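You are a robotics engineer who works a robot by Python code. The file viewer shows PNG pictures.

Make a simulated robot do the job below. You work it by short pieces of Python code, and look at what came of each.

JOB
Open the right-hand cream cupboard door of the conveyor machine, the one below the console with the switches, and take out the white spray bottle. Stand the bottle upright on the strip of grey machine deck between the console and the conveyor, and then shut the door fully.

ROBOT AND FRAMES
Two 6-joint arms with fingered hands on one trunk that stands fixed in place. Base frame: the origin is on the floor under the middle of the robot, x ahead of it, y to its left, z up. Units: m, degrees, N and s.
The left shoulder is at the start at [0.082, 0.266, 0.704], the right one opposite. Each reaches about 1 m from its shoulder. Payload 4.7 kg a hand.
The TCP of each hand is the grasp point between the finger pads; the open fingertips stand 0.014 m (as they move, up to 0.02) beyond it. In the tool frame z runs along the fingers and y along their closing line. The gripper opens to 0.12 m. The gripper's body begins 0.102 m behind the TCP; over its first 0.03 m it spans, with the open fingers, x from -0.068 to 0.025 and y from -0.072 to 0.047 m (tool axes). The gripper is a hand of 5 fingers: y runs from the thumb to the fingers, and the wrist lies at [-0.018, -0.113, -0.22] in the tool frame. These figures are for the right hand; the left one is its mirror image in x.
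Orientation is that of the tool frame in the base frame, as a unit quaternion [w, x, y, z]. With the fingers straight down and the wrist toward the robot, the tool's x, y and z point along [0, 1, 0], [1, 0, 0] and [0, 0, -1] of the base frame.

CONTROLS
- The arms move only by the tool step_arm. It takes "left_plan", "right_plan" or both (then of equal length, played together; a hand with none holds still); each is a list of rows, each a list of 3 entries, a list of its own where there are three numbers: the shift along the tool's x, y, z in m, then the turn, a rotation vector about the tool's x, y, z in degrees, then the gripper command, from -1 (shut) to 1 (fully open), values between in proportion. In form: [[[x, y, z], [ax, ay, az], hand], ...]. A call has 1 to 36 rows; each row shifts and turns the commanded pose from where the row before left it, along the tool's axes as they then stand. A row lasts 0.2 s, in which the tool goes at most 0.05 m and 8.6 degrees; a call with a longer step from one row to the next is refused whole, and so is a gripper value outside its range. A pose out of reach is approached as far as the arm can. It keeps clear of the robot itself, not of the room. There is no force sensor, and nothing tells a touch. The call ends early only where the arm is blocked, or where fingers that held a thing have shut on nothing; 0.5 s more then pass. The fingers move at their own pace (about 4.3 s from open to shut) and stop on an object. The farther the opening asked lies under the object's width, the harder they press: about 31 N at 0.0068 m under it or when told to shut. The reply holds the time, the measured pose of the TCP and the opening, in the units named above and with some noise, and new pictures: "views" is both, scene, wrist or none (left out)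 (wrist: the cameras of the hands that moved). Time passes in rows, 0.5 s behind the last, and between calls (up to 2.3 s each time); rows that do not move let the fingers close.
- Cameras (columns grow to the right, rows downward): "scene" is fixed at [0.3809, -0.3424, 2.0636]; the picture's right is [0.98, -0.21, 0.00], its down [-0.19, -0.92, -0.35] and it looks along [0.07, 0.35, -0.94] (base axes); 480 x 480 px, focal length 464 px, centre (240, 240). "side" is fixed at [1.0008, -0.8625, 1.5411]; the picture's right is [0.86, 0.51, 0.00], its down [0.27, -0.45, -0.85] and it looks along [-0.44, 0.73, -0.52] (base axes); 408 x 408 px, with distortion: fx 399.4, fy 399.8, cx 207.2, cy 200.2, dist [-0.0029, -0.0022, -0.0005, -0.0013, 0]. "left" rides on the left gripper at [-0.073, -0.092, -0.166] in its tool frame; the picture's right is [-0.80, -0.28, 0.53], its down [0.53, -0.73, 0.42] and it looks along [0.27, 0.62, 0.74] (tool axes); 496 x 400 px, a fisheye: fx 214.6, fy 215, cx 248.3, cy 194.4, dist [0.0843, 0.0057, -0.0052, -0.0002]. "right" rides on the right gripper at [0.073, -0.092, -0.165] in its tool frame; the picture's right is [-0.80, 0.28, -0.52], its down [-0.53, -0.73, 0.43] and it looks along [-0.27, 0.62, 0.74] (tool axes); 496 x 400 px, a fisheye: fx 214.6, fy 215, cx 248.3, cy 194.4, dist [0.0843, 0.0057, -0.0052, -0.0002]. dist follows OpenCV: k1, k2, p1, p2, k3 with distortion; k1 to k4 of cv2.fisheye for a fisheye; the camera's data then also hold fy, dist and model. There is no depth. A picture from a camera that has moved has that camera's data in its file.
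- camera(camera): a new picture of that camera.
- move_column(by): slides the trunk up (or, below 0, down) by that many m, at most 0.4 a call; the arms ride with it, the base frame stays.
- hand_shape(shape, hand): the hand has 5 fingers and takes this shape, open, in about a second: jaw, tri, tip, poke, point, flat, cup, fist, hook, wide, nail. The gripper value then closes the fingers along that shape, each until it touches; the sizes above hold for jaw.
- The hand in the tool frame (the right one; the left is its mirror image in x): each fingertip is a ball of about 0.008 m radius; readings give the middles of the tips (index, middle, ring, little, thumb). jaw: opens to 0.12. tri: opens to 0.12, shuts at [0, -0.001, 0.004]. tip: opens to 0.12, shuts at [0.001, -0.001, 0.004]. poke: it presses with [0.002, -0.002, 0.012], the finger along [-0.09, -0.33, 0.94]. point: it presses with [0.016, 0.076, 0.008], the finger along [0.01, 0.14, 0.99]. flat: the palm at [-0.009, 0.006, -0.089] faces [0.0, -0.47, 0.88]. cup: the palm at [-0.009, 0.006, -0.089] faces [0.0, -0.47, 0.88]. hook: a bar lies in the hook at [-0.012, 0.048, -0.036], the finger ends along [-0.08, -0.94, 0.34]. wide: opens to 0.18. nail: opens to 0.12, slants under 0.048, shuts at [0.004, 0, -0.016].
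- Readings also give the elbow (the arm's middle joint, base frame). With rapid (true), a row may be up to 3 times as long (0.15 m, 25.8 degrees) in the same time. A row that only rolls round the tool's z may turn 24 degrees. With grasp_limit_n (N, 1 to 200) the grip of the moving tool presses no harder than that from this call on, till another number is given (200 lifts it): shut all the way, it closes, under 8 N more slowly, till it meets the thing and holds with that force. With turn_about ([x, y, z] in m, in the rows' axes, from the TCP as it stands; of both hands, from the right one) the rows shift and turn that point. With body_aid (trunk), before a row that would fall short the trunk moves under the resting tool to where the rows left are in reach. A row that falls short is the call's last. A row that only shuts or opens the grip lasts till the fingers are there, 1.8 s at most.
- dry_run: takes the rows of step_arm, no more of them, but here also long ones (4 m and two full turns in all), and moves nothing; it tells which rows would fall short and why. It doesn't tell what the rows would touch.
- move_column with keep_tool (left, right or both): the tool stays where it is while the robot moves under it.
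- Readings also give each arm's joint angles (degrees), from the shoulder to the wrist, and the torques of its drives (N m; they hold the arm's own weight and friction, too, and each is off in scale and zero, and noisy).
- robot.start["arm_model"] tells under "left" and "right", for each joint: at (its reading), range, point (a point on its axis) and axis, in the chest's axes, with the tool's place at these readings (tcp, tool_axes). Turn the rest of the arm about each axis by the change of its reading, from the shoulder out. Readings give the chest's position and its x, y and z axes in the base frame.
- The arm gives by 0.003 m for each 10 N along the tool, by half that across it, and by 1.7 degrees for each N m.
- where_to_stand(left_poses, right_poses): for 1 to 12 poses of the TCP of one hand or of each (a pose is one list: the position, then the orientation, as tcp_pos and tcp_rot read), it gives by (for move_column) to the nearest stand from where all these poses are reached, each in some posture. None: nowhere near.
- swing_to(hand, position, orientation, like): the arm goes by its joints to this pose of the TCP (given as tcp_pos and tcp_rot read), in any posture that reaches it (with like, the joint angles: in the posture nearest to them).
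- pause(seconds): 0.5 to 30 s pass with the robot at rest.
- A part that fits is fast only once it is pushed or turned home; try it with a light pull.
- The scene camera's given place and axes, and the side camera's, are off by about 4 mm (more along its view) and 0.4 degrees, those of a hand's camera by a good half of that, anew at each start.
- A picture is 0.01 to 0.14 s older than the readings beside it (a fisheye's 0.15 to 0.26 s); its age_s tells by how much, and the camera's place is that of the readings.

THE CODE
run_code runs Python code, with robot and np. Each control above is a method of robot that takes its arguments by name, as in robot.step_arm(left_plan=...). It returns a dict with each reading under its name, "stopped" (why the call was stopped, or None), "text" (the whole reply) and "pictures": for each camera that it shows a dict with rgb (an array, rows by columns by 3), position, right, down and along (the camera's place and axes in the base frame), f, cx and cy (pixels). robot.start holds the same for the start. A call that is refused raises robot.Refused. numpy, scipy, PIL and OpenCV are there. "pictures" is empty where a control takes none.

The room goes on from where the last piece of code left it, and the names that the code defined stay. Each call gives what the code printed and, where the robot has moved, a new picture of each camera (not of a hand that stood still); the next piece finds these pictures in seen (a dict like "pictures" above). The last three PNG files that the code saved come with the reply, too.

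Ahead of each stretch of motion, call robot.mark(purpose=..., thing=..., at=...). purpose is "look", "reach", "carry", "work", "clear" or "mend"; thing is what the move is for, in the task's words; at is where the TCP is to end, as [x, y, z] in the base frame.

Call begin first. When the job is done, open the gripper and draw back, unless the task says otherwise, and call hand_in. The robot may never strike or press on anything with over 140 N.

Request:
begin()

```text
The code runs in /workdir/runs/start0.
t: 0.0
left_tcp_pos: [0.3654, 0.4641, 0.9813]
left_tcp_rot: [0.0, 0.708, 0.706, 0.001]
left_opening: 0.1195
left_shape: jaw
left_fingertips: [[-0.0068, 0.0678, 0.0046], [0.013, 0.0674, 0.0048], [0.0326, 0.0688, -0.0004], [0.0504, 0.0673, -0.0218], [-0.0008, -0.0686, 0.0022]]
left_joint angles: [31.7, 144.1, 0.0, 93.3, 140.3, -80.9, 10.9]
left_joint torques: [2.59, 11.96, -1.55, -8.7, -0.16, 1.33, 0.03]
left_elbow: [-0.0254, 0.5228, 1.0297]
right_tcp_pos: [0.708, 0.0399, 0.9806]
right_tcp_rot: [0.0, 0.708, 0.706, -0.002]
right_opening: 0.1196
right_shape: jaw
right_fingertips: [[0.0068, 0.0678, 0.0044], [-0.0137, 0.0684, 0.0051], [-0.0329, 0.0691, -0.0005], [-0.0507, 0.0676, -0.0221], [0.0006, -0.0688, 0.003]]
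right_joint angles: [122.2, 7.2, 0.0, 32.7, 13.6, -113.7, 26.3]
right_joint torques: [25.55, 13.81, -0.09, 5.51, -0.67, 1.22, 0.01]
right_elbow: [0.4276, -0.111, 0.9512]
trunk travel left (down, up): [-0.177, 0.763]
chest position: [0.0018, 0.0021, 0.701]
chest axes: [[1.0, 0.0, -0.003], [0.0, 1.0, -0.0022], [0.003, 0.0022, 1.0]]
at 0 s; pictures: scene, right, left, side
```

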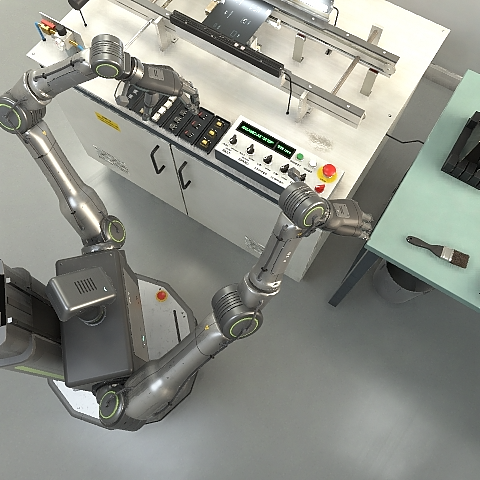

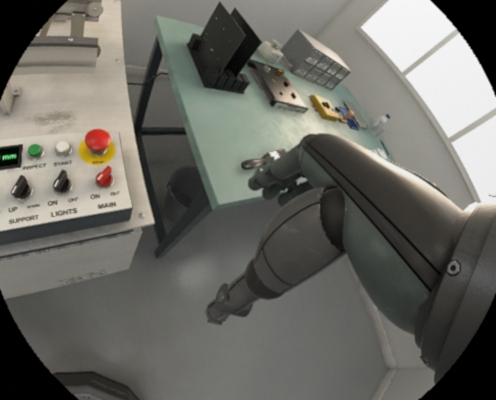

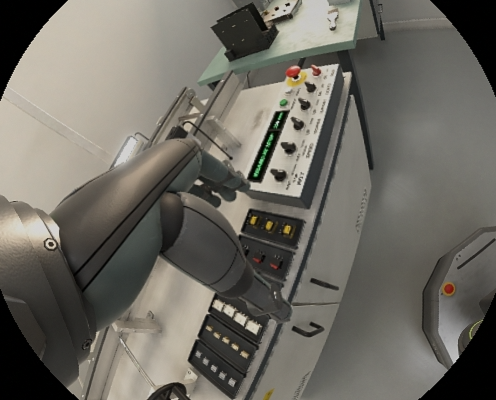

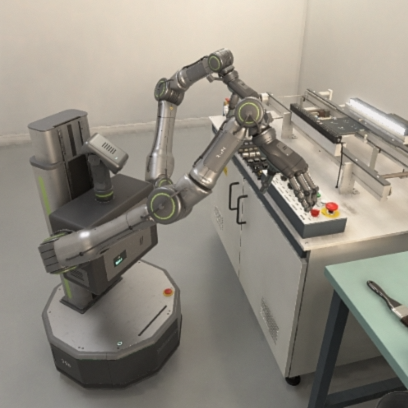

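```python
import cv2, json
from PIL import Image
S=robot.start
print(S.keys())
print(json.dumps(S['arm_model'],default=lambda o:o.tolist()))
for k,p in S['pictures'].items():
    print(k,{a:(b if a!='rgb' else b.shape) for a,b in p.items()})
def crop(p,box,sc,name,grid=20):
    im=p['rgb'] if isinstance(p,dict) else p
    x0,y0,x1,y1=box
    c=cv2.resize(np.ascontiguousarray(im[y0:y1,x0:x1]).astype(np.uint8),None,fx=sc,fy=sc,interpolation=cv2.INTER_CUBIC)
    if grid:
        for x in range((x0//grid+1)*grid,x1,grid):
            X=int((x-x0+.5)*sc); cv2.line(c,(X,0),(X,8),(255,0,0),1); cv2.putText(c,str(x),(X-12,20),0,.4,(255,0,0),1)
        for y in range((y0//grid+1)*grid,y1,grid):
            Y=int((y-y0+.5)*sc); cv2.line(c,(0,Y),(8,Y),(255,0,0),1); cv2.putText(c,str(y),(10,Y+4),0,.4,(255,0,0),1)
    Image.fromarray(c).save(name)
P0=S['pictures']
crop(P0['scene'],(0,0,480,480),2,'a.png',40)
crop(P0['side'],(190,80,408,408),3,'b.png')
crop(P0['left'],(180,30,420,400),3,'c.png')
```

```text
dict_keys(['stopped', 'text', 't', 'left_tcp_pos', 'left_tcp_rot', 'left_opening', 'left_shape', 'left_fingertips', 'left_joint angles', 'left_joint torques', 'left_elbow', 'right_tcp_pos', 'right_tcp_rot', 'right_opening', 'right_shape', 'right_fingertips', 'right_joint angles', 'right_joint torques', 'right_elbow', 'trunk travel left (down, up)', 'chest position', 'chest axes', 'pictures', 'arm_model'])
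{"left": {"at": [31.75, 144.08, 0.0, 93.33, 140.33, -80.92, 10.93], "range": [[-66.0, 170.0], [-23.0, 147.0], [0.0, 0.0], [2.0, 144.0], [-164.0, 164.0], [-115.0, 115.0], [-172.0, 172.0]], "point": [[0.0679, 0.1897, 0.001], [0.0796, 0.2643, 0.0043], [0.0389, 0.3426, 0.0971], [-0.0287, 0.5203, 0.33], [0.0529, 0.5198, 0.4026], [0.2449, 0.4773, 0.505], [0.2783, 0.4773, 0.4613]], "axis": [[0.0009, -0.9547, -0.2976], [0.8488, -0.1566, 0.5049], [0.0, 0.0, 0.0], [0.4222, 0.7755, -0.4693], [-0.8659, 0.1918, -0.462], [-0.1538, -0.9809, -0.1191], [-0.6067, -0.0014, 0.795]], "slides": [false, false, false, false, false, false, false], "tcp": [0.3596, 0.46, 0.2853], "tool_axes": [[0.0031, 1.0, 0.0042], [1.0, -0.0032, 0.0061], [0.0061, 0.0042, -1.0]]}, "right": {"at": [122.24, 7.19, 0.0, 32.73, 13.57, -113.68, 26.31], "range": [[-66.0, 170.0], [-23.0, 147.0], [0.0, 0.0], [2.0, 144.0], [-164.0, 164.0], [-115.0, 115.0], [-172.0, 172.0]], "point": [[0.0679, -0.1928, 0.0001], [0.0867, -0.2583, 0.0327], [0.1932, -0.2173, 0.0909], [0.4244, -0.1136, 0.2526], [0.4963, -0.0727, 0.324], [0.5872, 0.0168, 0.5053], [0.6205, 0.0169, 0.4616]], "axis": [[-0.0009, -0.956, 0.2934], [0.5359, -0.2482, -0.807], [0.0, 0.0, 0.0], [0.1457, -0.9143, 0.3779], [0.4099, 0.4034, 0.8181], [0.3529, -0.8972, 0.2656], [0.6057, 0.0027, -0.7957]], "slides": [false, false, false, false, false, false, false], "tcp": [0.7017, 0.0353, 0.2856], "tool_axes": [[-0.0002, 1.0, 0.0032], [1.0, 0.0002, 0.0049], [0.0049, 0.0032, -1.0]]}}
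scene {'position': array([ 0.3809, -0.3424,  2.0636]), 'right': array([ 0.9784, -0.2066,  0.    ]), 'down': array([-0.1933, -0.9152, -0.3537]), 'along': array([ 0.0731,  0.3461, -0.9354]), 'f': 464.4, 'cx': 240.0, 'cy': 240.0, 'age_s': 0.082, 'rgb': (480, 480, 3)}
right {'position': array([0.6145, 0.1132, 1.1474]), 'right': array([ 0.281 , -0.8028,  0.5258]), 'down': array([-0.7321, -0.5336, -0.4234]), 'along': array([ 0.6205, -0.266 , -0.7378]), 'f': 214.6, 'cx': 248.3, 'cy': 194.4, 'fy': 215.0, 'dist': array([ 0.0843,  0.0057, -0.0052, -0.0002]), 'model': 'fisheye', 'age_s': 0.216, 'rgb': (400, 496, 3)}
left {'position': array([0.2735, 0.3926, 1.1462]), 'right': array([-0.2818, -0.8021, -0.5265]), 'down': array([-0.7307,  0.535 , -0.424 ]), 'along': array([ 0.6218,  0.2652, -0.7369]), 'f': 214.6, 'cx': 248.3, 'cy': 194.4, 'fy': 215.0, 'dist': array([ 0.0843,  0.0057, -0.0052, -0.0002]), 'model': 'fisheye', 'age_s': 0.194, 'rgb': (400, 496, 3)}
side {'position': array([ 1.0008, -0.8625,  1.5411]), 'right': array([0.8577, 0.5141, 0.    ]), 'down': array([ 0.2687, -0.4483, -0.8525]), 'along': array([-0.4383,  0.7313, -0.5226]), 'f': 399.4, 'cx': 207.2, 'cy': 200.2, 'fy': 399.8, 'dist': array([-0.0029, -0.0022, -0.0005, -0.0013,  0.    ]), 'model': 'radial', 'age_s': 0.058, 'rgb': (408, 408, 3)}
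at 0 s; pictures: a.png, b.png, c.png
```

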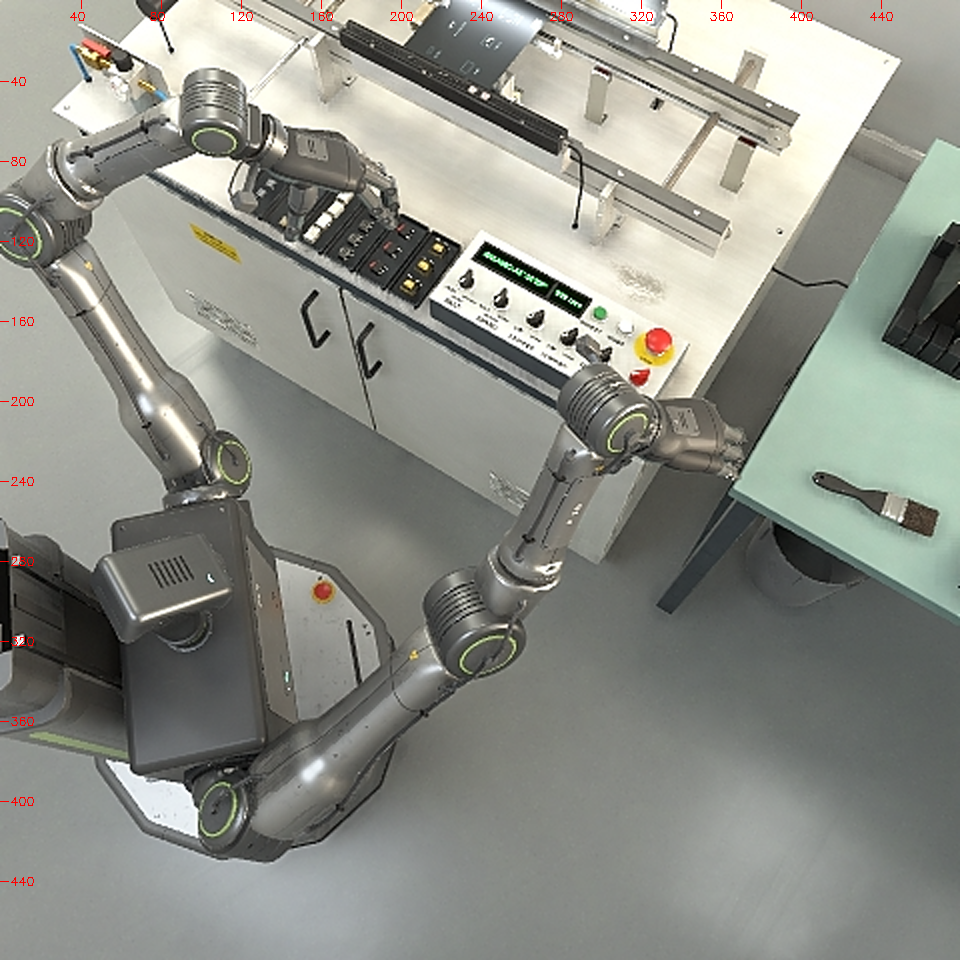

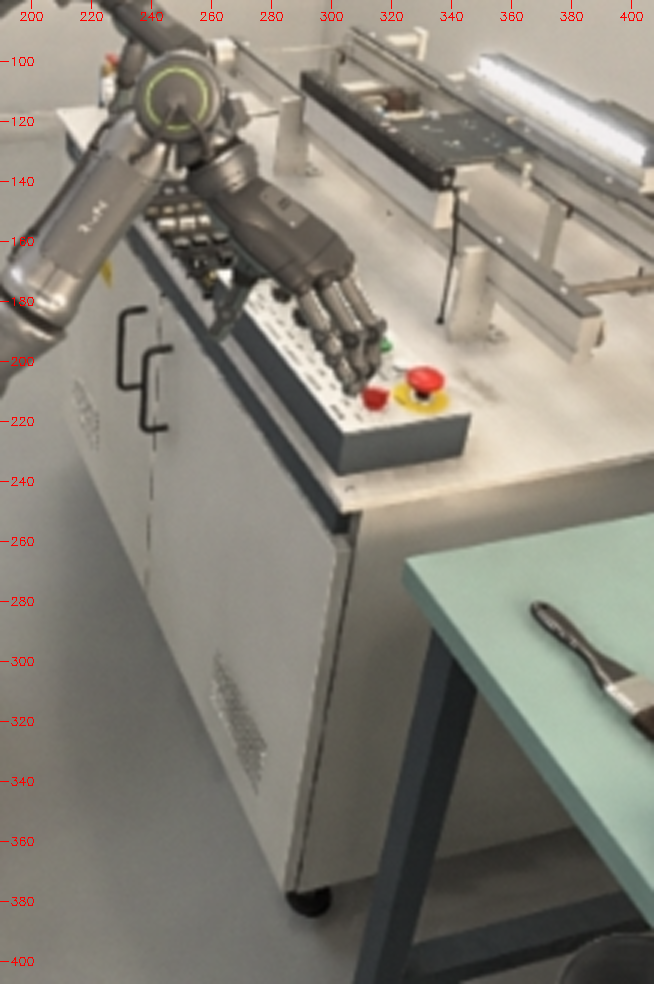

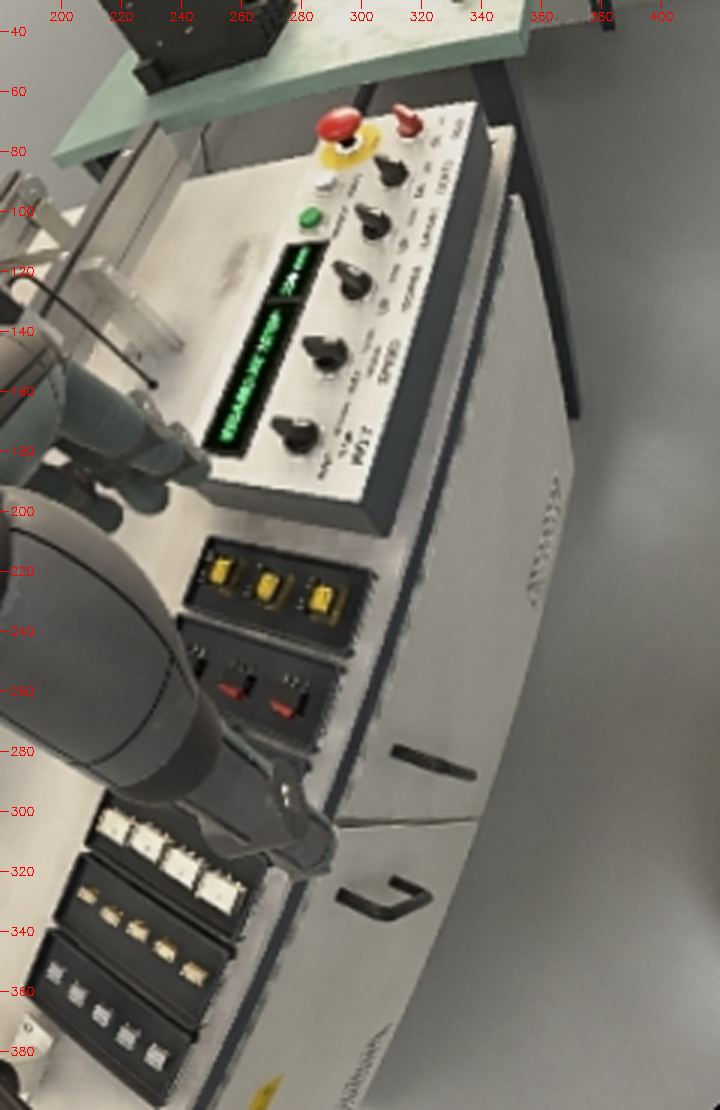

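```python
from scipy.spatial.transform import Rotation as Rot
def ray(p,uv):
    K=np.array([[p['f'],0,p['cx']],[0,p.get('fy',p['f']),p['cy']],[0,0,1]],float)
    pt=np.array([[uv]],float)
    if p.get('model')=='fisheye': n=cv2.fisheye.undistortPoints(pt,K,np.array(p['dist'],float))[0,0]
    elif 'dist' in p: n=cv2.undistortPoints(pt,K,np.array(p['dist'],float))[0,0]
    else: n=np.array([(uv[0]-p['cx'])/p['f'],(uv[1]-p['cy'])/p['f']])
    d=n[0]*p['right']+n[1]*p['down']+p['along']
    return np.array(p['position'],float),d/np.linalg.norm(d)
def proj(p,X):
    X=np.atleast_2d(np.array(X,float))-p['position']
    c=np.stack([X@p['right'],X@p['down'],X@p['along']],1)
    K=np.array([[p['f'],0,p['cx']],[0,p.get('fy',p['f']),p['cy']],[0,0,1]],float)
    if p.get('model')=='fisheye':
        r=np.hypot(c[:,0],c[:,1]); th=np.arctan2(r,c[:,2]); k=p['dist']
        td=th*(1+k[0]*th**2+k[1]*th**4+k[2]*th**6+k[3]*th**8)
        return np.stack([K[0,0]*td*c[:,0]/r+K[0,2],K[1,1]*td*c[:,1]/r+K[1,2]],1)
    return cv2.projectPoints(c,np.zeros(3),np.zeros(3),K,np.array(p.get('dist',np.zeros(5)),float))[0][:,0]
def tri(*obs):
    A=np.zeros((3,3));b=np.zeros(3)
    for p,uv in obs:
        o,d=ray(p,uv);M=np.eye(3)-np.outer(d,d);A+=M;b+=M@o
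    X=np.linalg.solve(A,b)
    return X.round(4),[ (proj(p,X)[0]-uv).round(1) for p,uv in obs]
def onplane(p,uv,pt,n):
    o,d=ray(p,uv);n=np.array(n,float);return o+d*((np.array(pt)-o)@n)/(d@n)
def avgpic(cam,n=6):
    ps=[robot.camera(camera=cam)['pictures'][cam] for i in range(n)]
    p=dict(ps[-1]);p['rgb']=np.mean([q['rgb'] for q in ps],0).astype(np.uint8)
    for k in['position','right','down','along']:p[k]=np.mean([q[k] for q in ps],0)
    return p
crop(P0['scene'],(135,125,215,225),10,'a.png',10)
crop(P0['side'],(210,160,280,290),8,'b.png',10)
crop(P0['left'],(275,260,355,350),10,'c.png',10)
```

```text
at 0 s; pictures: a.png, b.png, c.png
```

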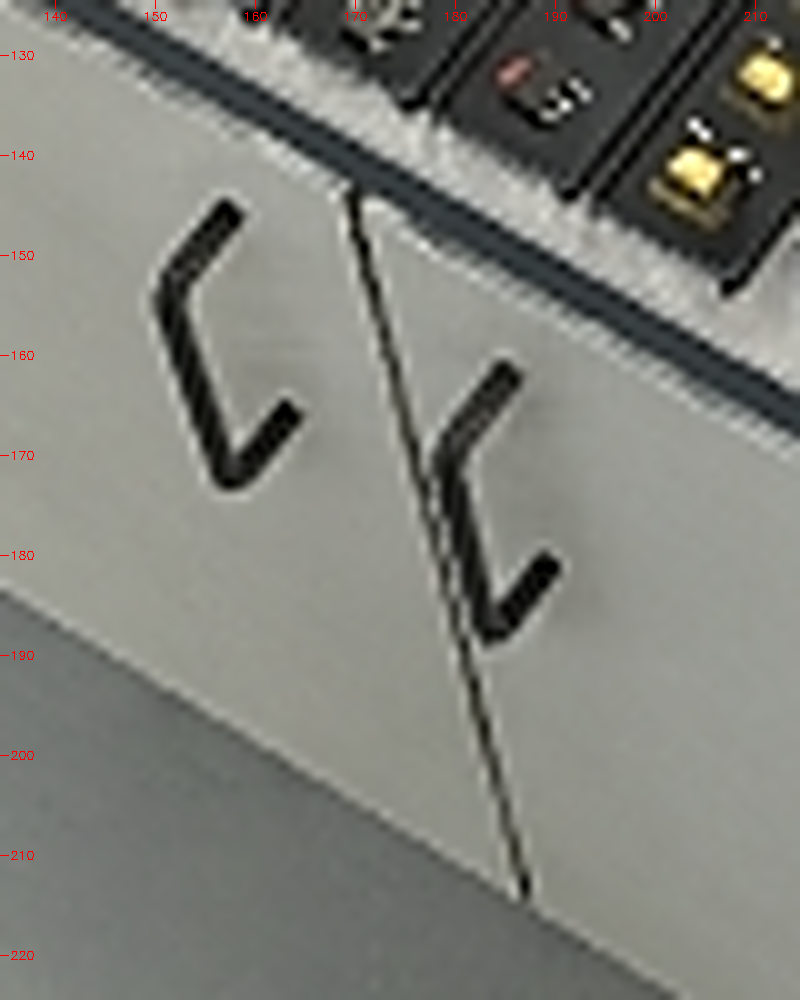

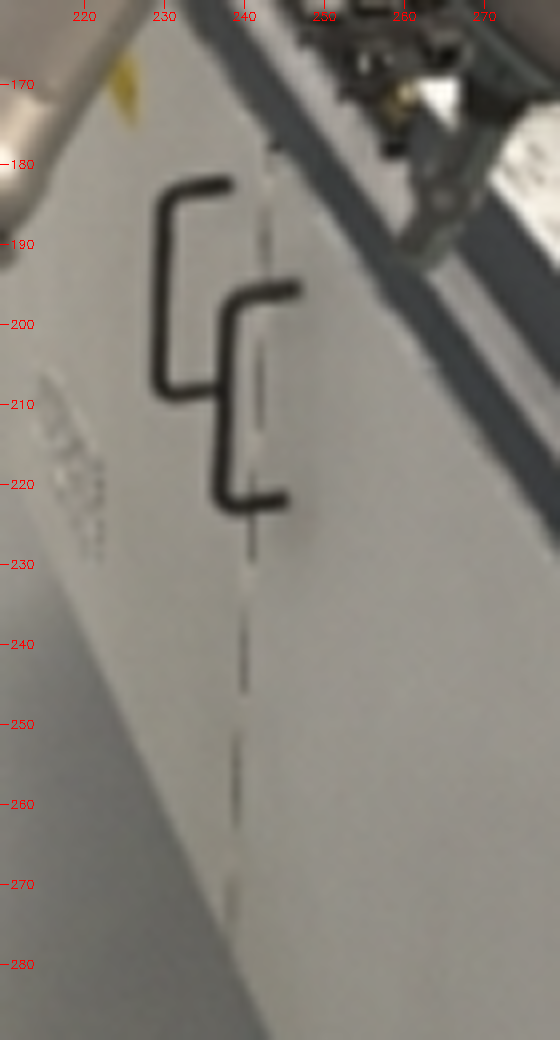

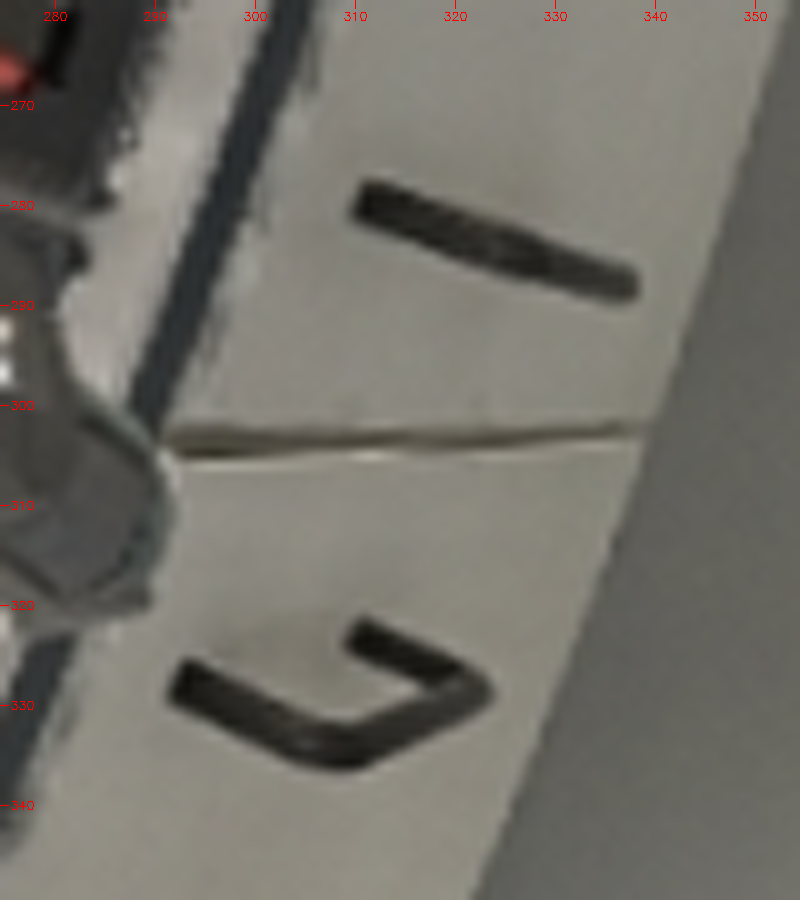

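```python
crop(P0['scene'],(200,60,400,300),4,'a.png',10)
crop(P0['side'],(270,150,408,400),4,'b.png',10)
crop(P0['right'],(0,20,180,310),4,'c.png',10)
```

```text
at 0 s; pictures: a.png, b.png, c.png
```

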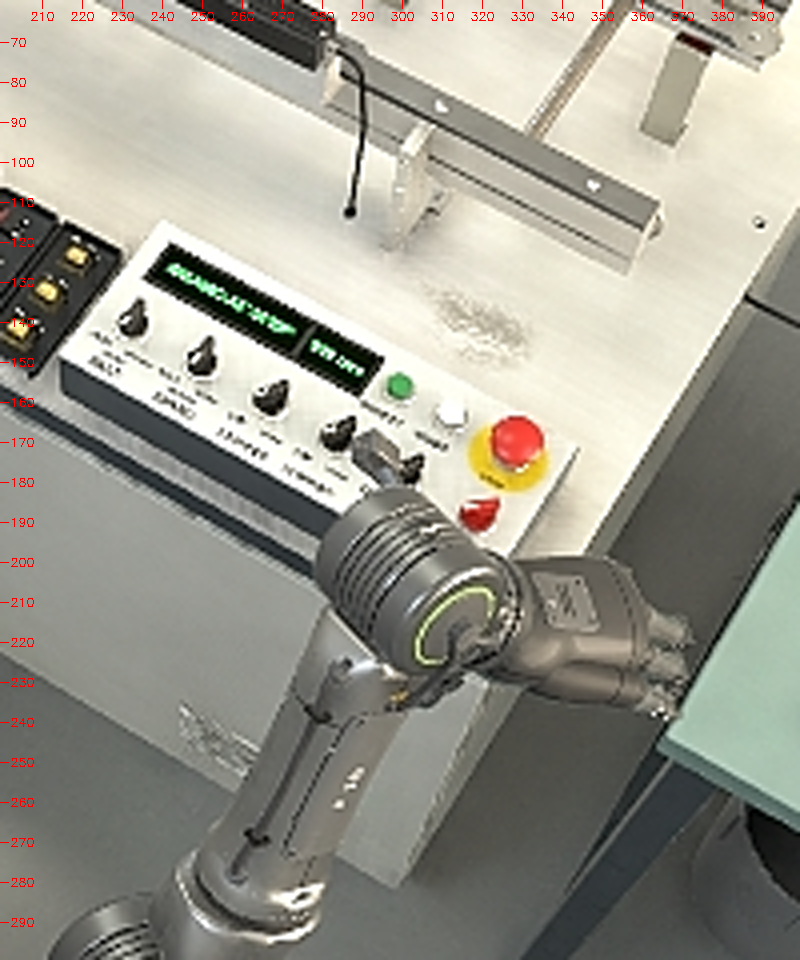

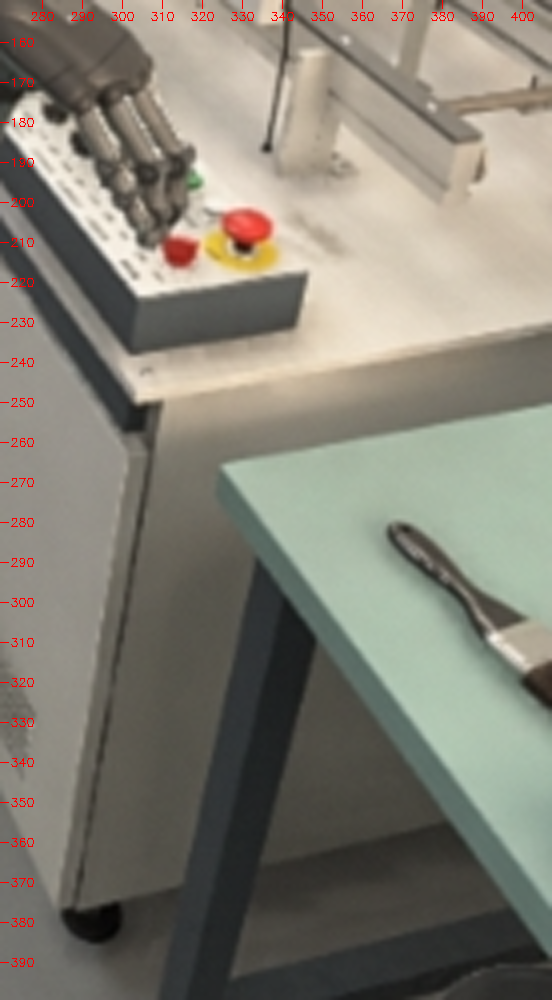

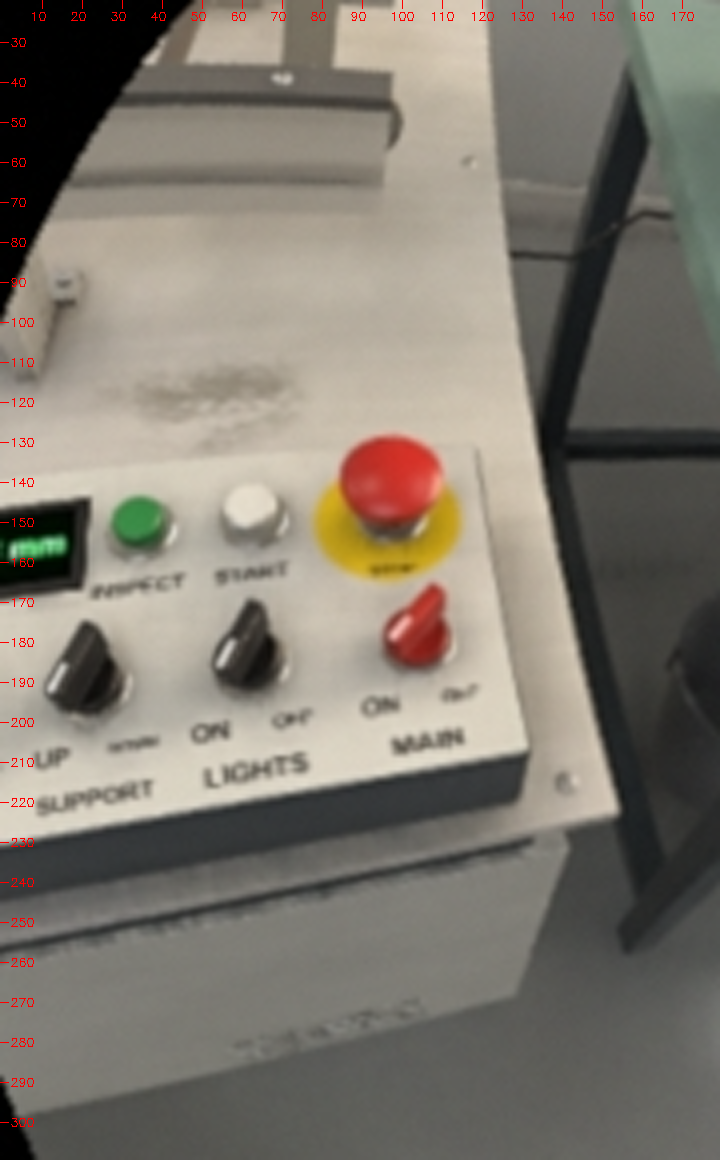

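```python
sc,sd,lf,rt=P0['scene'],P0['side'],P0['left'],P0['right']
pts={
'Rh_top_root':[(sc,(185.8,161.3)),(sd,(246.8,195.6)),(lf,(310.2,279.3))],
'Rh_bot_root':[(sc,(189.8,180.5)),(sd,(245.3,222))],
'Rh_top_cor':[(sc,(178.5,170.3)),(sd,(238.2,196.8))],
'Rh_bot_cor':[(sc,(183.3,188.7)),(sd,(237,223.2))],
'Lh_top_root':[(sc,(158,145.2)),(sd,(238.3,182.6)),(lf,(292,327.3))],
'Lh_bot_root':[(sc,(164,165.2)),(lf,(309.8,322.7))],
'Lh_top_cor':[(sc,(150.6,154)),(sd,(230,183.6)),(lf,(308,335.5))],
'Lh_bot_cor':[(sc,(157.3,173.5)),(sd,(229.2,209.2)),(lf,(323.5,328.7))],
'seam_top':[(sc,(169.6,144.5)),(sd,(243,178.3)),(lf,(293,303.8))],
'seam_bot':[(sc,(187.2,214.7)),(sd,(238.2,278.5)),(lf,(339.5,302.3))],
'door_br':[(sc,(298.7,281.7)),(sd,(284.5,377)),(lf,(371,185)),(rt,(128.5,268.3))],
'door_tr':[(sd,(301.5,262)),(lf,(353.3,95)),(rt,(141.5,231.5))],
'deck_fr':[(sd,(303.5,248.5)),(lf,(350.5,72)),(rt,(154.3,223))],
'cons_fr_top':[(sd,(304,223.5)),(lf,(338,63.5)),(rt,(131.3,207))],
'cons_br_top':[(sd,(346.3,217.3)),(sc,(343.5,171.5)),(rt,(118.7,131.5))],
'cons_fl_top':[(sc,(214.3,148.3)),(lf,(299.5,196.5))],
'cons_fl_bot':[(sc,(215,157)),(lf,(308.5,208))],
'estop':[(sc,(328.5,169.5)),(sd,(331.3,205.5)),(lf,(292.5,70.5)),(rt,(97.3,139))],
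'green':[(sc,(299.3,155.5)),(lf,(283,101.5)),(rt,(34,149))],
'cable_bot':[(sc,(286.7,112.5)),(sd,(336.3,186.5)),(lf,(230.7,157.7))],
'rail_end_bot':[(sc,(356,128)),(sd,(381,200.5)),(rt,(95,65))],
'rail_end_top':[(sc,(361,117.5)),(sd,(384,185)),(rt,(97,45.5))],
'smudge':[(sc,(320,141)),(sd,(349,207.5)),(rt,(55,117)),(lf,(258,118))],
'screw':[(sc,(389,115)),(rt,(116.7,59.7))],
'table_corner':[(sc,(366,243)),(sd,(324.5,265.7))],
}
T={}
for k,o in pts.items():
    T[k],e=tri(*o);print(k,T[k],[x.tolist() for x in e])
```

```text
Rh_top_root [0.3756 0.507  0.6484] [[2.3, -0.5], [-1.1, -0.2], [0.0, 1.7]]
Rh_bot_root [0.3715 0.5158 0.499 ] [[1.0, -1.2], [-1.2, 0.4]]
Rh_top_cor [0.3418 0.4881 0.6382] [[1.3, -1.6], [-1.5, 0.5]]
Rh_bot_cor [0.3424 0.4876 0.4985] [[1.1, -1.4], [-1.4, 0.4]]
Lh_top_root [0.2914 0.5905 0.6489] [[2.6, -0.4], [-1.0, -0.1], [-0.1, 2.3]]
Lh_bot_root [0.2891 0.5788 0.5328] [[1.4, -0.8], [1.5, 1.6]]
Lh_top_cor [0.2615 0.5625 0.6477] [[2.8, -0.8], [-1.3, 0.1], [-0.1, 2.3]]
Lh_bot_cor [0.2617 0.5612 0.5092] [[2.6, -0.6], [-1.4, 0.0], [-0.4, 1.6]]
seam_top [0.3333 0.5493 0.7025] [[2.5, -0.3], [-1.1, -0.2], [-0.3, 2.1]]
seam_bot [0.3332 0.5507 0.1122] [[2.4, -0.4], [-1.4, -0.2], [-0.2, 1.2]]
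door_br [0.7508 0.1384 0.1109] [[1.7, -0.5], [-2.1, -0.2], [-0.6, 0.3], [0.1, 0.2]]
door_tr [0.7497 0.1399 0.6992] [[-1.1, 0.7], [-1.5, -0.8], [-0.5, 0.4]]
deck_fr [0.755  0.1242 0.7689] [[-0.4, 0.3], [-0.6, -0.3], [-0.2, 0.2]]
cons_fr_top [0.734  0.1643 0.8306] [[-0.5, 0.5], [-1.0, -0.5], [-0.3, 0.5]]
cons_br_top [0.8346 0.2662 0.8302] [[-1.7, 0.3], [2.2, -0.8], [-1.5, 0.3]]
cons_fl_top [0.4625 0.4181 0.8432] [[0.3, -0.5], [1.0, 0.3]]
cons_fl_bot [0.4625 0.4183 0.7926] [[0.4, -0.6], [1.1, 0.4]]
estop [0.7819 0.2673 0.8568] [[1.8, -0.3], [-1.6, 0.3], [-1.2, -0.2], [-1.2, 1.1]]
green [0.712  0.3379 0.8419] [[1.4, 0.2], [-0.8, -0.2], [-2.4, 2.5]]
cable_bot [0.7322 0.5396 0.7793] [[2.2, -0.1], [-2.2, 0.4], [-1.7, 0.5]]
rail_end_bot [0.9111 0.3969 0.8523] [[3.1, -2.1], [-1.6, -0.8], [-0.8, 3.9]]
rail_end_top [0.9086 0.3941 0.9066] [[1.9, -1.3], [-1.8, 0.6], [-0.6, 0.3]]
smudge [0.8132 0.4144 0.7767] [[2.7, -0.6], [-2.2, 0.8], [-1.9, 0.8], [-1.2, -0.3]]
screw [1.0477 0.4536 0.7885] [[0.4, 0.6], [-0.8, -0.5]]
table_corner [0.8394 0.0433 0.7969] [[0.7, -0.8], [-1.0, 0.3]]
at 0 s; pictures: none, as the robot has not moved
```

```python
sc=avgpic('scene');sd=avgpic('side')
crop(sc,(0,220,240,450),4,'a.png',10)
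crop(sd,(20,90,240,400),4,'b.png',10)
crop(lf,(380,200,496,400),5,'c.png',10)
```

```text
at 0 s; pictures: a.png, b.png, c.png
```

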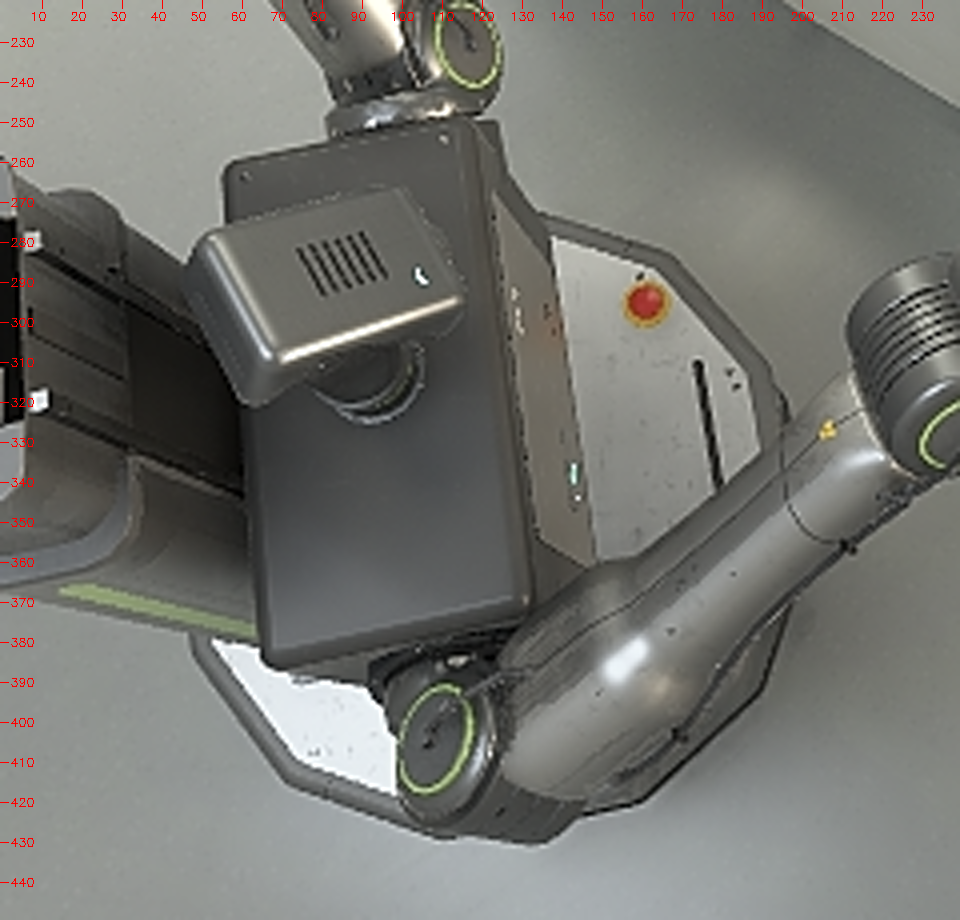

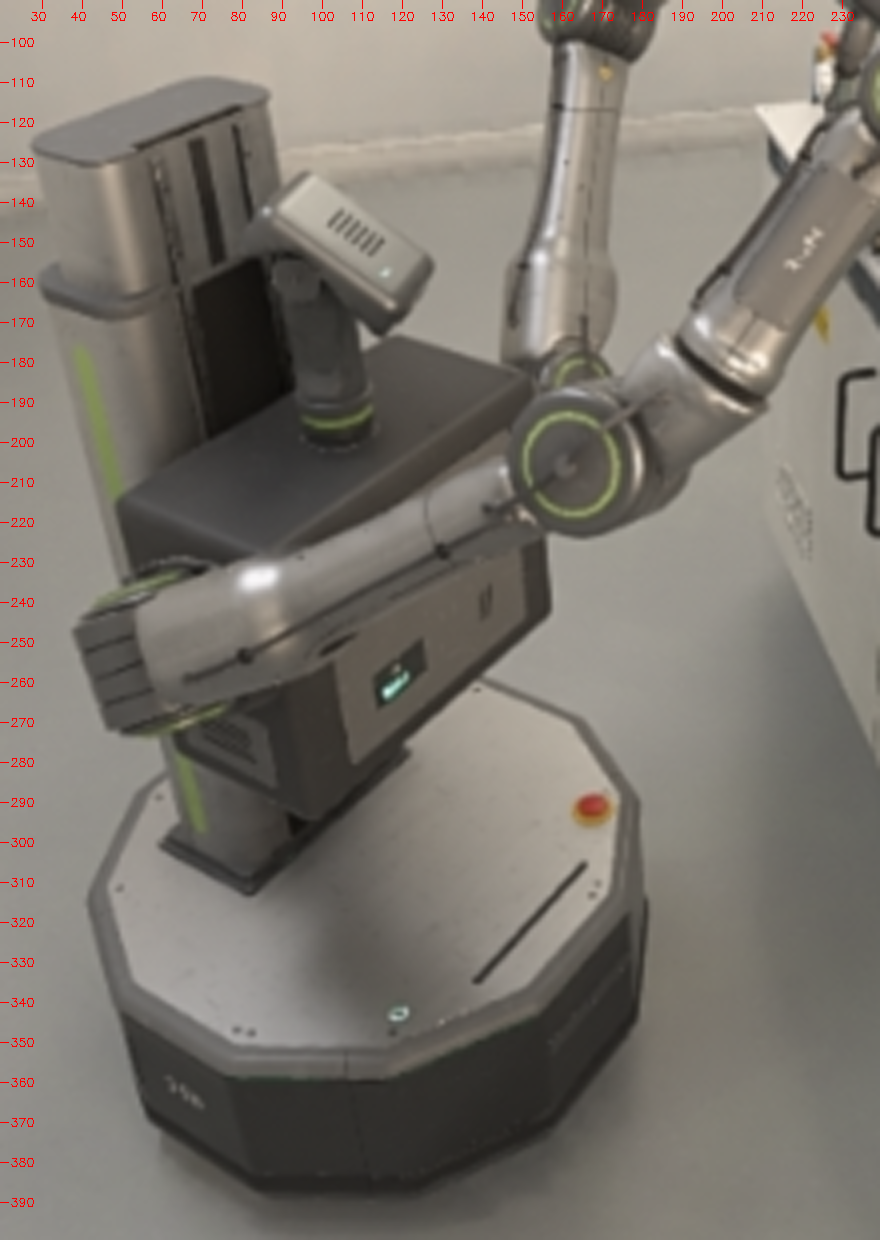

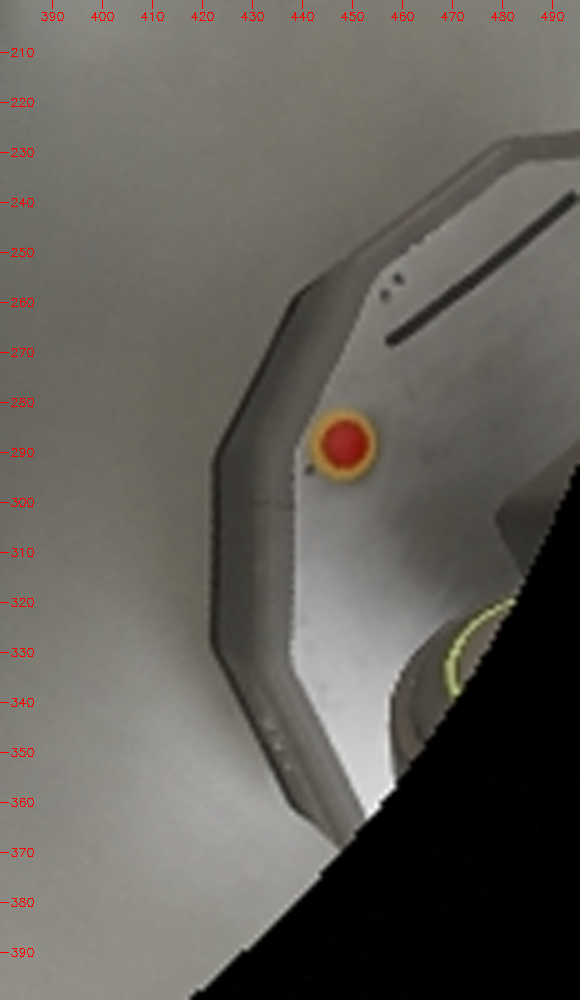

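```python
from scipy.optimize import least_squares
sc0,sd0=P0['scene'],P0['side']
pts['b_estop']=[(sc0,(161,295)),(sd0,(167.5,290.7)),(lf,(448.5,288.3))]
pts['b_slot']=[(sc0,(173.7,310)),(sd0,(165.5,305.3)),(lf,(457.3,268))]
pts['b_slot2']=[(sd0,(138.3,334.7)),(lf,(495,238.5))]
pts['b_c1']=[(sc0,(168,281.5)),(sd0,(179,289.5)),(lf,(431,287))]
pts['head_led']=[(sc0,(104.5,288.3)),(sd0,(115.7,157.5))]
names={id(sc0):0,id(sd0):1,id(lf):2,id(rt):3}
cams=[sc0,sd0,lf,rt]
keys=[k for k in pts if k not in('rail_end_bot','smudge','green')]
def adj(p,x):
    q=dict(p);R=Rot.from_rotvec(x[3:]).as_matrix()
    q['position']=p['position']+x[:3]
    for k in['right','down','along']:q[k]=R@p[k]
    return q
sig=np.array([[.004]*3+[.006]*3]*2+[[.0025]*3+[.004]*3]*2)
X0=np.array([tri(*pts[k])[0] for k in keys])
def res(v):
    cx=v[:24].reshape(4,6);X=v[24:].reshape(-1,3)
    cs=[adj(c,x) for c,x in zip(cams,cx)]
    r=[(cx/sig).ravel()]
    for k,x in zip(keys,X):
        for p,uv in pts[k]: r.append((proj(cs[names[id(p)]],x)[0]-uv)/.5)
    return np.concatenate(r)
o=least_squares(res,np.r_[np.zeros(24),X0.ravel()],loss='soft_l1')
CX=o.x[:24].reshape(4,6);print(CX.round(4),o.cost)
T=dict(zip(keys,o.x[24:].reshape(-1,3)))
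for k in keys:print(k,T[k].round(4))
def SC(p):return adj(p,CX[0])
def SD(p):return adj(p,CX[1])
zb=T['b_slot'][2]-.01
for uv in [(140,259),(165,269.5),(179,289.5),(177,317),(156,342),(120,357),(78,357),(49,340),(41,314)]:
    X=onplane(SD(sd),uv,[0,0,zb],[0,0,1]);print(uv,X.round(3),np.hypot(*X[:2]).round(3),np.linalg.norm(X[:2]-T['door_br'][:2]).round(3))
```

```text
[[ 0.0007  0.0001 -0.0009 -0.0009 -0.0045 -0.006 ]
 [ 0.0015  0.0012 -0.0006 -0.0046  0.0017  0.0001]
 [-0.0018  0.0008  0.0033  0.0012 -0.0008  0.0022]
 [ 0.0007 -0.0014 -0.0017 -0.001  -0.0014 -0.0034]] 14.006490616913593
Rh_top_root [0.3796 0.5094 0.6404]
Rh_bot_root [0.3796 0.5079 0.5009]
Rh_top_cor [0.3492 0.4812 0.6388]
Rh_bot_cor [0.3503 0.48   0.5001]
Lh_top_root [0.2945 0.5943 0.6404]
Lh_bot_root [0.2944 0.5937 0.5005]
Lh_top_cor [0.2641 0.5657 0.6395]
Lh_bot_cor [0.2642 0.5634 0.5008]
seam_top [0.3368 0.5525 0.6945]
seam_bot [0.3369 0.5524 0.1021]
door_br [0.7557 0.1362 0.1047]
door_tr [0.7523 0.1375 0.6963]
deck_fr [0.7572 0.122  0.7666]
cons_fr_top [0.7363 0.1623 0.8284]
cons_br_top [0.8391 0.2627 0.8278]
cons_fl_top [0.473  0.4223 0.8301]
cons_fl_bot [0.4727 0.4228 0.7779]
estop [0.7868 0.2654 0.8543]
cable_bot [0.7386 0.5403 0.7747]
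rail_end_top [0.9135 0.392  0.9039]
screw [1.0678 0.4616 0.7724]
table_corner [0.8438 0.0364 0.7993]
b_estop [0.1787 0.1596 0.266 ]
b_slot [0.2179 0.0911 0.2582]
b_slot2 [ 0.2185 -0.0925  0.2624]
b_c1 [0.2137 0.2081 0.2524]
head_led [0.1273 0.0078 0.9691]
(140, 259) [-0.08   0.284  0.248] 0.295 0.849
(165, 269.5) [0.073 0.285 0.248] 0.294 0.699
(179, 289.5) [0.207 0.208 0.248] 0.293 0.553
(177, 317) [0.291 0.071 0.248] 0.299 0.469
(156, 342) [ 0.292 -0.076  0.248] 0.302 0.51
(120, 357) [ 0.217 -0.2    0.248] 0.295 0.635
(78, 357) [ 0.081 -0.281  0.248] 0.293 0.793
(49, 340) [-0.076 -0.284  0.248] 0.294 0.931
(41, 314) [-0.212 -0.21   0.248] 0.298 1.028
at 0 s; pictures: none, as the robot has not moved
```

```python
s_,d_=SC(sc),SD(sd)
for k,a,b in [('top back right',(66,386),(49,215)),('top back left',(56,260),(120,174)),('top front left',(119,249),(152,184)),('panel bot right',(148,361),(107,281)),('panel bot left',(137,289),(151,243))]:
    print(k,tri((s_,a),(d_,b)))
for uv in [(98,294),(157,241)]:print(onplane(d_,uv,[.13,0,0],[1,0,0]))
O=np.array([0.3368,0.5525,0]);U=np.array([0.754-0.3368,0.137-0.5525,0]);DW=np.linalg.norm(U);U/=DW;K=np.array([0,0,1.]);N=np.cross(K,U)
RM=np.stack([U,N,K],1)
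def m2b(x):return O+np.array(x,float)@RM.T
def b2m(x):return (np.array(x,float)-O)@RM
print(DW,U)
for k in keys:print(k,b2m(T[k]).round(3))
AM=S['arm_model']
def rodr(a,t):
    a=a/np.linalg.norm(a);Kx=np.array([[0,-a[2],a[1]],[a[2],0,-a[0]],[-a[1],a[0],0]]);return np.eye(3)+np.sin(t)*Kx+(1-np.cos(t))*Kx@Kx
JI=[0,1,3,4,5,6]
AMn={h:{k:np.array(v,float) for k,v in AM[h].items()} for h in('left','right')}
CA=np.array(S['chest axes']).T
def fk(h,q,cz):
    m=AMn[h];R=CA.copy();t=np.array([0.002,0.002,cz]);P=[];A=[]
    for j,i in enumerate(JI):
        p=m['point'][i];P.append(R@p+t);A.append(R@m['axis'][i])
        Ri=rodr(m['axis'][i],np.radians(q[j]-m['at'][i]));t=t+R@(p-Ri@p);R=R@Ri
    return R@m['tcp']+t,R@m['tool_axes'].T,np.array(P),np.array(A)
def q6(r,h):return np.array(r[h+'_joint angles'])[JI]
def q2R(q):return Rot.from_quat([q[1],q[2],q[3],q[0]]).as_matrix()
def R2q(R):q=Rot.from_matrix(R).as_quat();return [q[3],q[0],q[1],q[2]]
def ik(h,p,R,cz,q0,it=60):
    q=np.array(q0,float);lim=AMn[h]['range'][JI]
    for i in range(it):
        t,Rt,P,A=fk(h,q,cz)
        e=np.r_[p-t,.3*Rot.from_matrix(R@Rt.T).as_rotvec()]
        if np.linalg.norm(e)<2e-4:return q,True
        J=np.r_[np.cross(A,t-P).T,.3*A.T]
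        dq=np.degrees(np.linalg.solve(J.T@J+1e-5*np.eye(6),J.T@e));m=np.abs(dq).max()
        if m>20:dq*=20/m
        q=np.clip(q+dq,lim[:,0],lim[:,1])
    return q,False
rng=np.random.default_rng(0)
def ikall(h,p,R,cz,n=14):
    lim=AMn[h]['range'][JI];out=[]
    for i in range(n):
        q,ok=ik(h,p,R,cz,rng.uniform(lim[:,0],lim[:,1]),40)
        if ok and not any(np.abs(q-x).max()<2 for x in out):out.append(q)
    return out
for h in('left','right'):
    t,R,P,A=fk(h,q6(S,h),.701);print(h,t.round(4),S[h+'_tcp_pos'],P.round(3),(P[4]-t)@R,(P[5]-t)@R,A[5]@R)
im=cv2.resize(sc['rgb'],None,fx=2,fy=2);im2=cv2.resize(sd['rgb'],None,fx=2,fy=2)
for h in('left','right'):
    t,R,P,A=fk(h,q6(S,h),.701)
    for I,c in((im,s_),(im2,d_)):
        uv=(proj(c,np.r_[P,[t]])*2+.5).astype(int)
        cv2.polylines(I,[uv],False,(255,0,0),1)
        for x in uv:cv2.circle(I,tuple(x),3,(0,255,255),-1)
Image.fromarray(im).save('a.png');Image.fromarray(im2).save('b.png')
```

```text
top back right (array([-0.0409, -0.1739,  0.7882]), [array([ 0.5, -0.9]), array([-0.7,  0.1])])
top back left (array([-0.0424,  0.1839,  0.781 ]), [array([ 0.5, -0.7]), array([-0.6,  0.1])])
top front left (array([0.1391, 0.1696, 0.7949]), [array([-0.5,  0.8]), array([ 0.7, -0.2])])
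panel bot right (array([ 0.1337, -0.1225,  0.5313]), [array([-0.3,  0.6]), array([ 0.6, -0.2])])
panel bot left (array([0.1372, 0.1227, 0.5407]), [array([ 0.7, -1.1]), array([-1. ,  0.2])])
[ 0.13       -0.17258642  0.50677581]
[0.13       0.1761852  0.51399662]
0.5888090437484805 [ 0.7085489  -0.70566172  0.        ]
Rh_top_root [ 0.061 -0.     0.64 ]
Rh_bot_root [ 0.062 -0.001  0.501]
Rh_top_cor [ 0.059 -0.042  0.639]
Rh_bot_cor [ 0.061 -0.042  0.5  ]
Lh_top_root [-0.059 -0.     0.64 ]
Lh_bot_root [-0.059 -0.001  0.5  ]
Lh_top_cor [-0.061 -0.042  0.639]
Lh_bot_cor [-0.059 -0.043  0.501]
seam_top [-0.     0.     0.695]
seam_bot [0.    0.    0.102]
door_br [0.591 0.001 0.105]
door_tr [ 0.587 -0.001  0.696]
deck_fr [ 0.602 -0.008  0.767]
cons_fr_top [0.558 0.005 0.828]
cons_br_top [0.56  0.149 0.828]
cons_fl_top [0.188 0.004 0.83 ]
cons_fl_bot [0.188 0.004 0.778]
estop [0.521 0.114 0.854]
cable_bot [0.293 0.275 0.775]
rail_end_top [0.522 0.293 0.904]
screw [0.582 0.451 0.772]
table_corner [ 0.723 -0.008  0.799]
b_estop [ 0.165 -0.39   0.266]
b_slot [ 0.241 -0.411  0.258]
b_slot2 [ 0.371 -0.54   0.262]
b_c1 [ 0.156 -0.331  0.252]
head_led [ 0.236 -0.534  0.969]
left [0.3627 0.4629 0.9842] [0.3654, 0.4641, 0.9813] [[ 0.07   0.192  0.701]
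 [ 0.082  0.266  0.704]
 [-0.026  0.523  1.03 ]
 [ 0.056  0.523  1.102]
 [ 0.249  0.48   1.204]
 [ 0.282  0.48   1.16 ]] [ 0.01786649 -0.11341612 -0.22033004] [ 0.01778673 -0.08028236 -0.17642571] [ 5.42547430e-05 -6.01851417e-01 -7.98717806e-01]
right [0.7047 0.0377 0.9838] [0.708, 0.0399, 0.9806] [[ 0.07  -0.191  0.701]
 [ 0.089 -0.256  0.734]
 [ 0.427 -0.111  0.952]
 [ 0.5   -0.07   1.023]
 [ 0.591  0.02   1.204]
 [ 0.624  0.02   1.16 ]] [-0.01777489 -0.1134283  -0.2203233 ] [-0.01782118 -0.08034212 -0.1764592 ] [3.65859377e-05 6.01807032e-01 7.98687627e-01]
at 0 s; pictures: a.png, b.png
```

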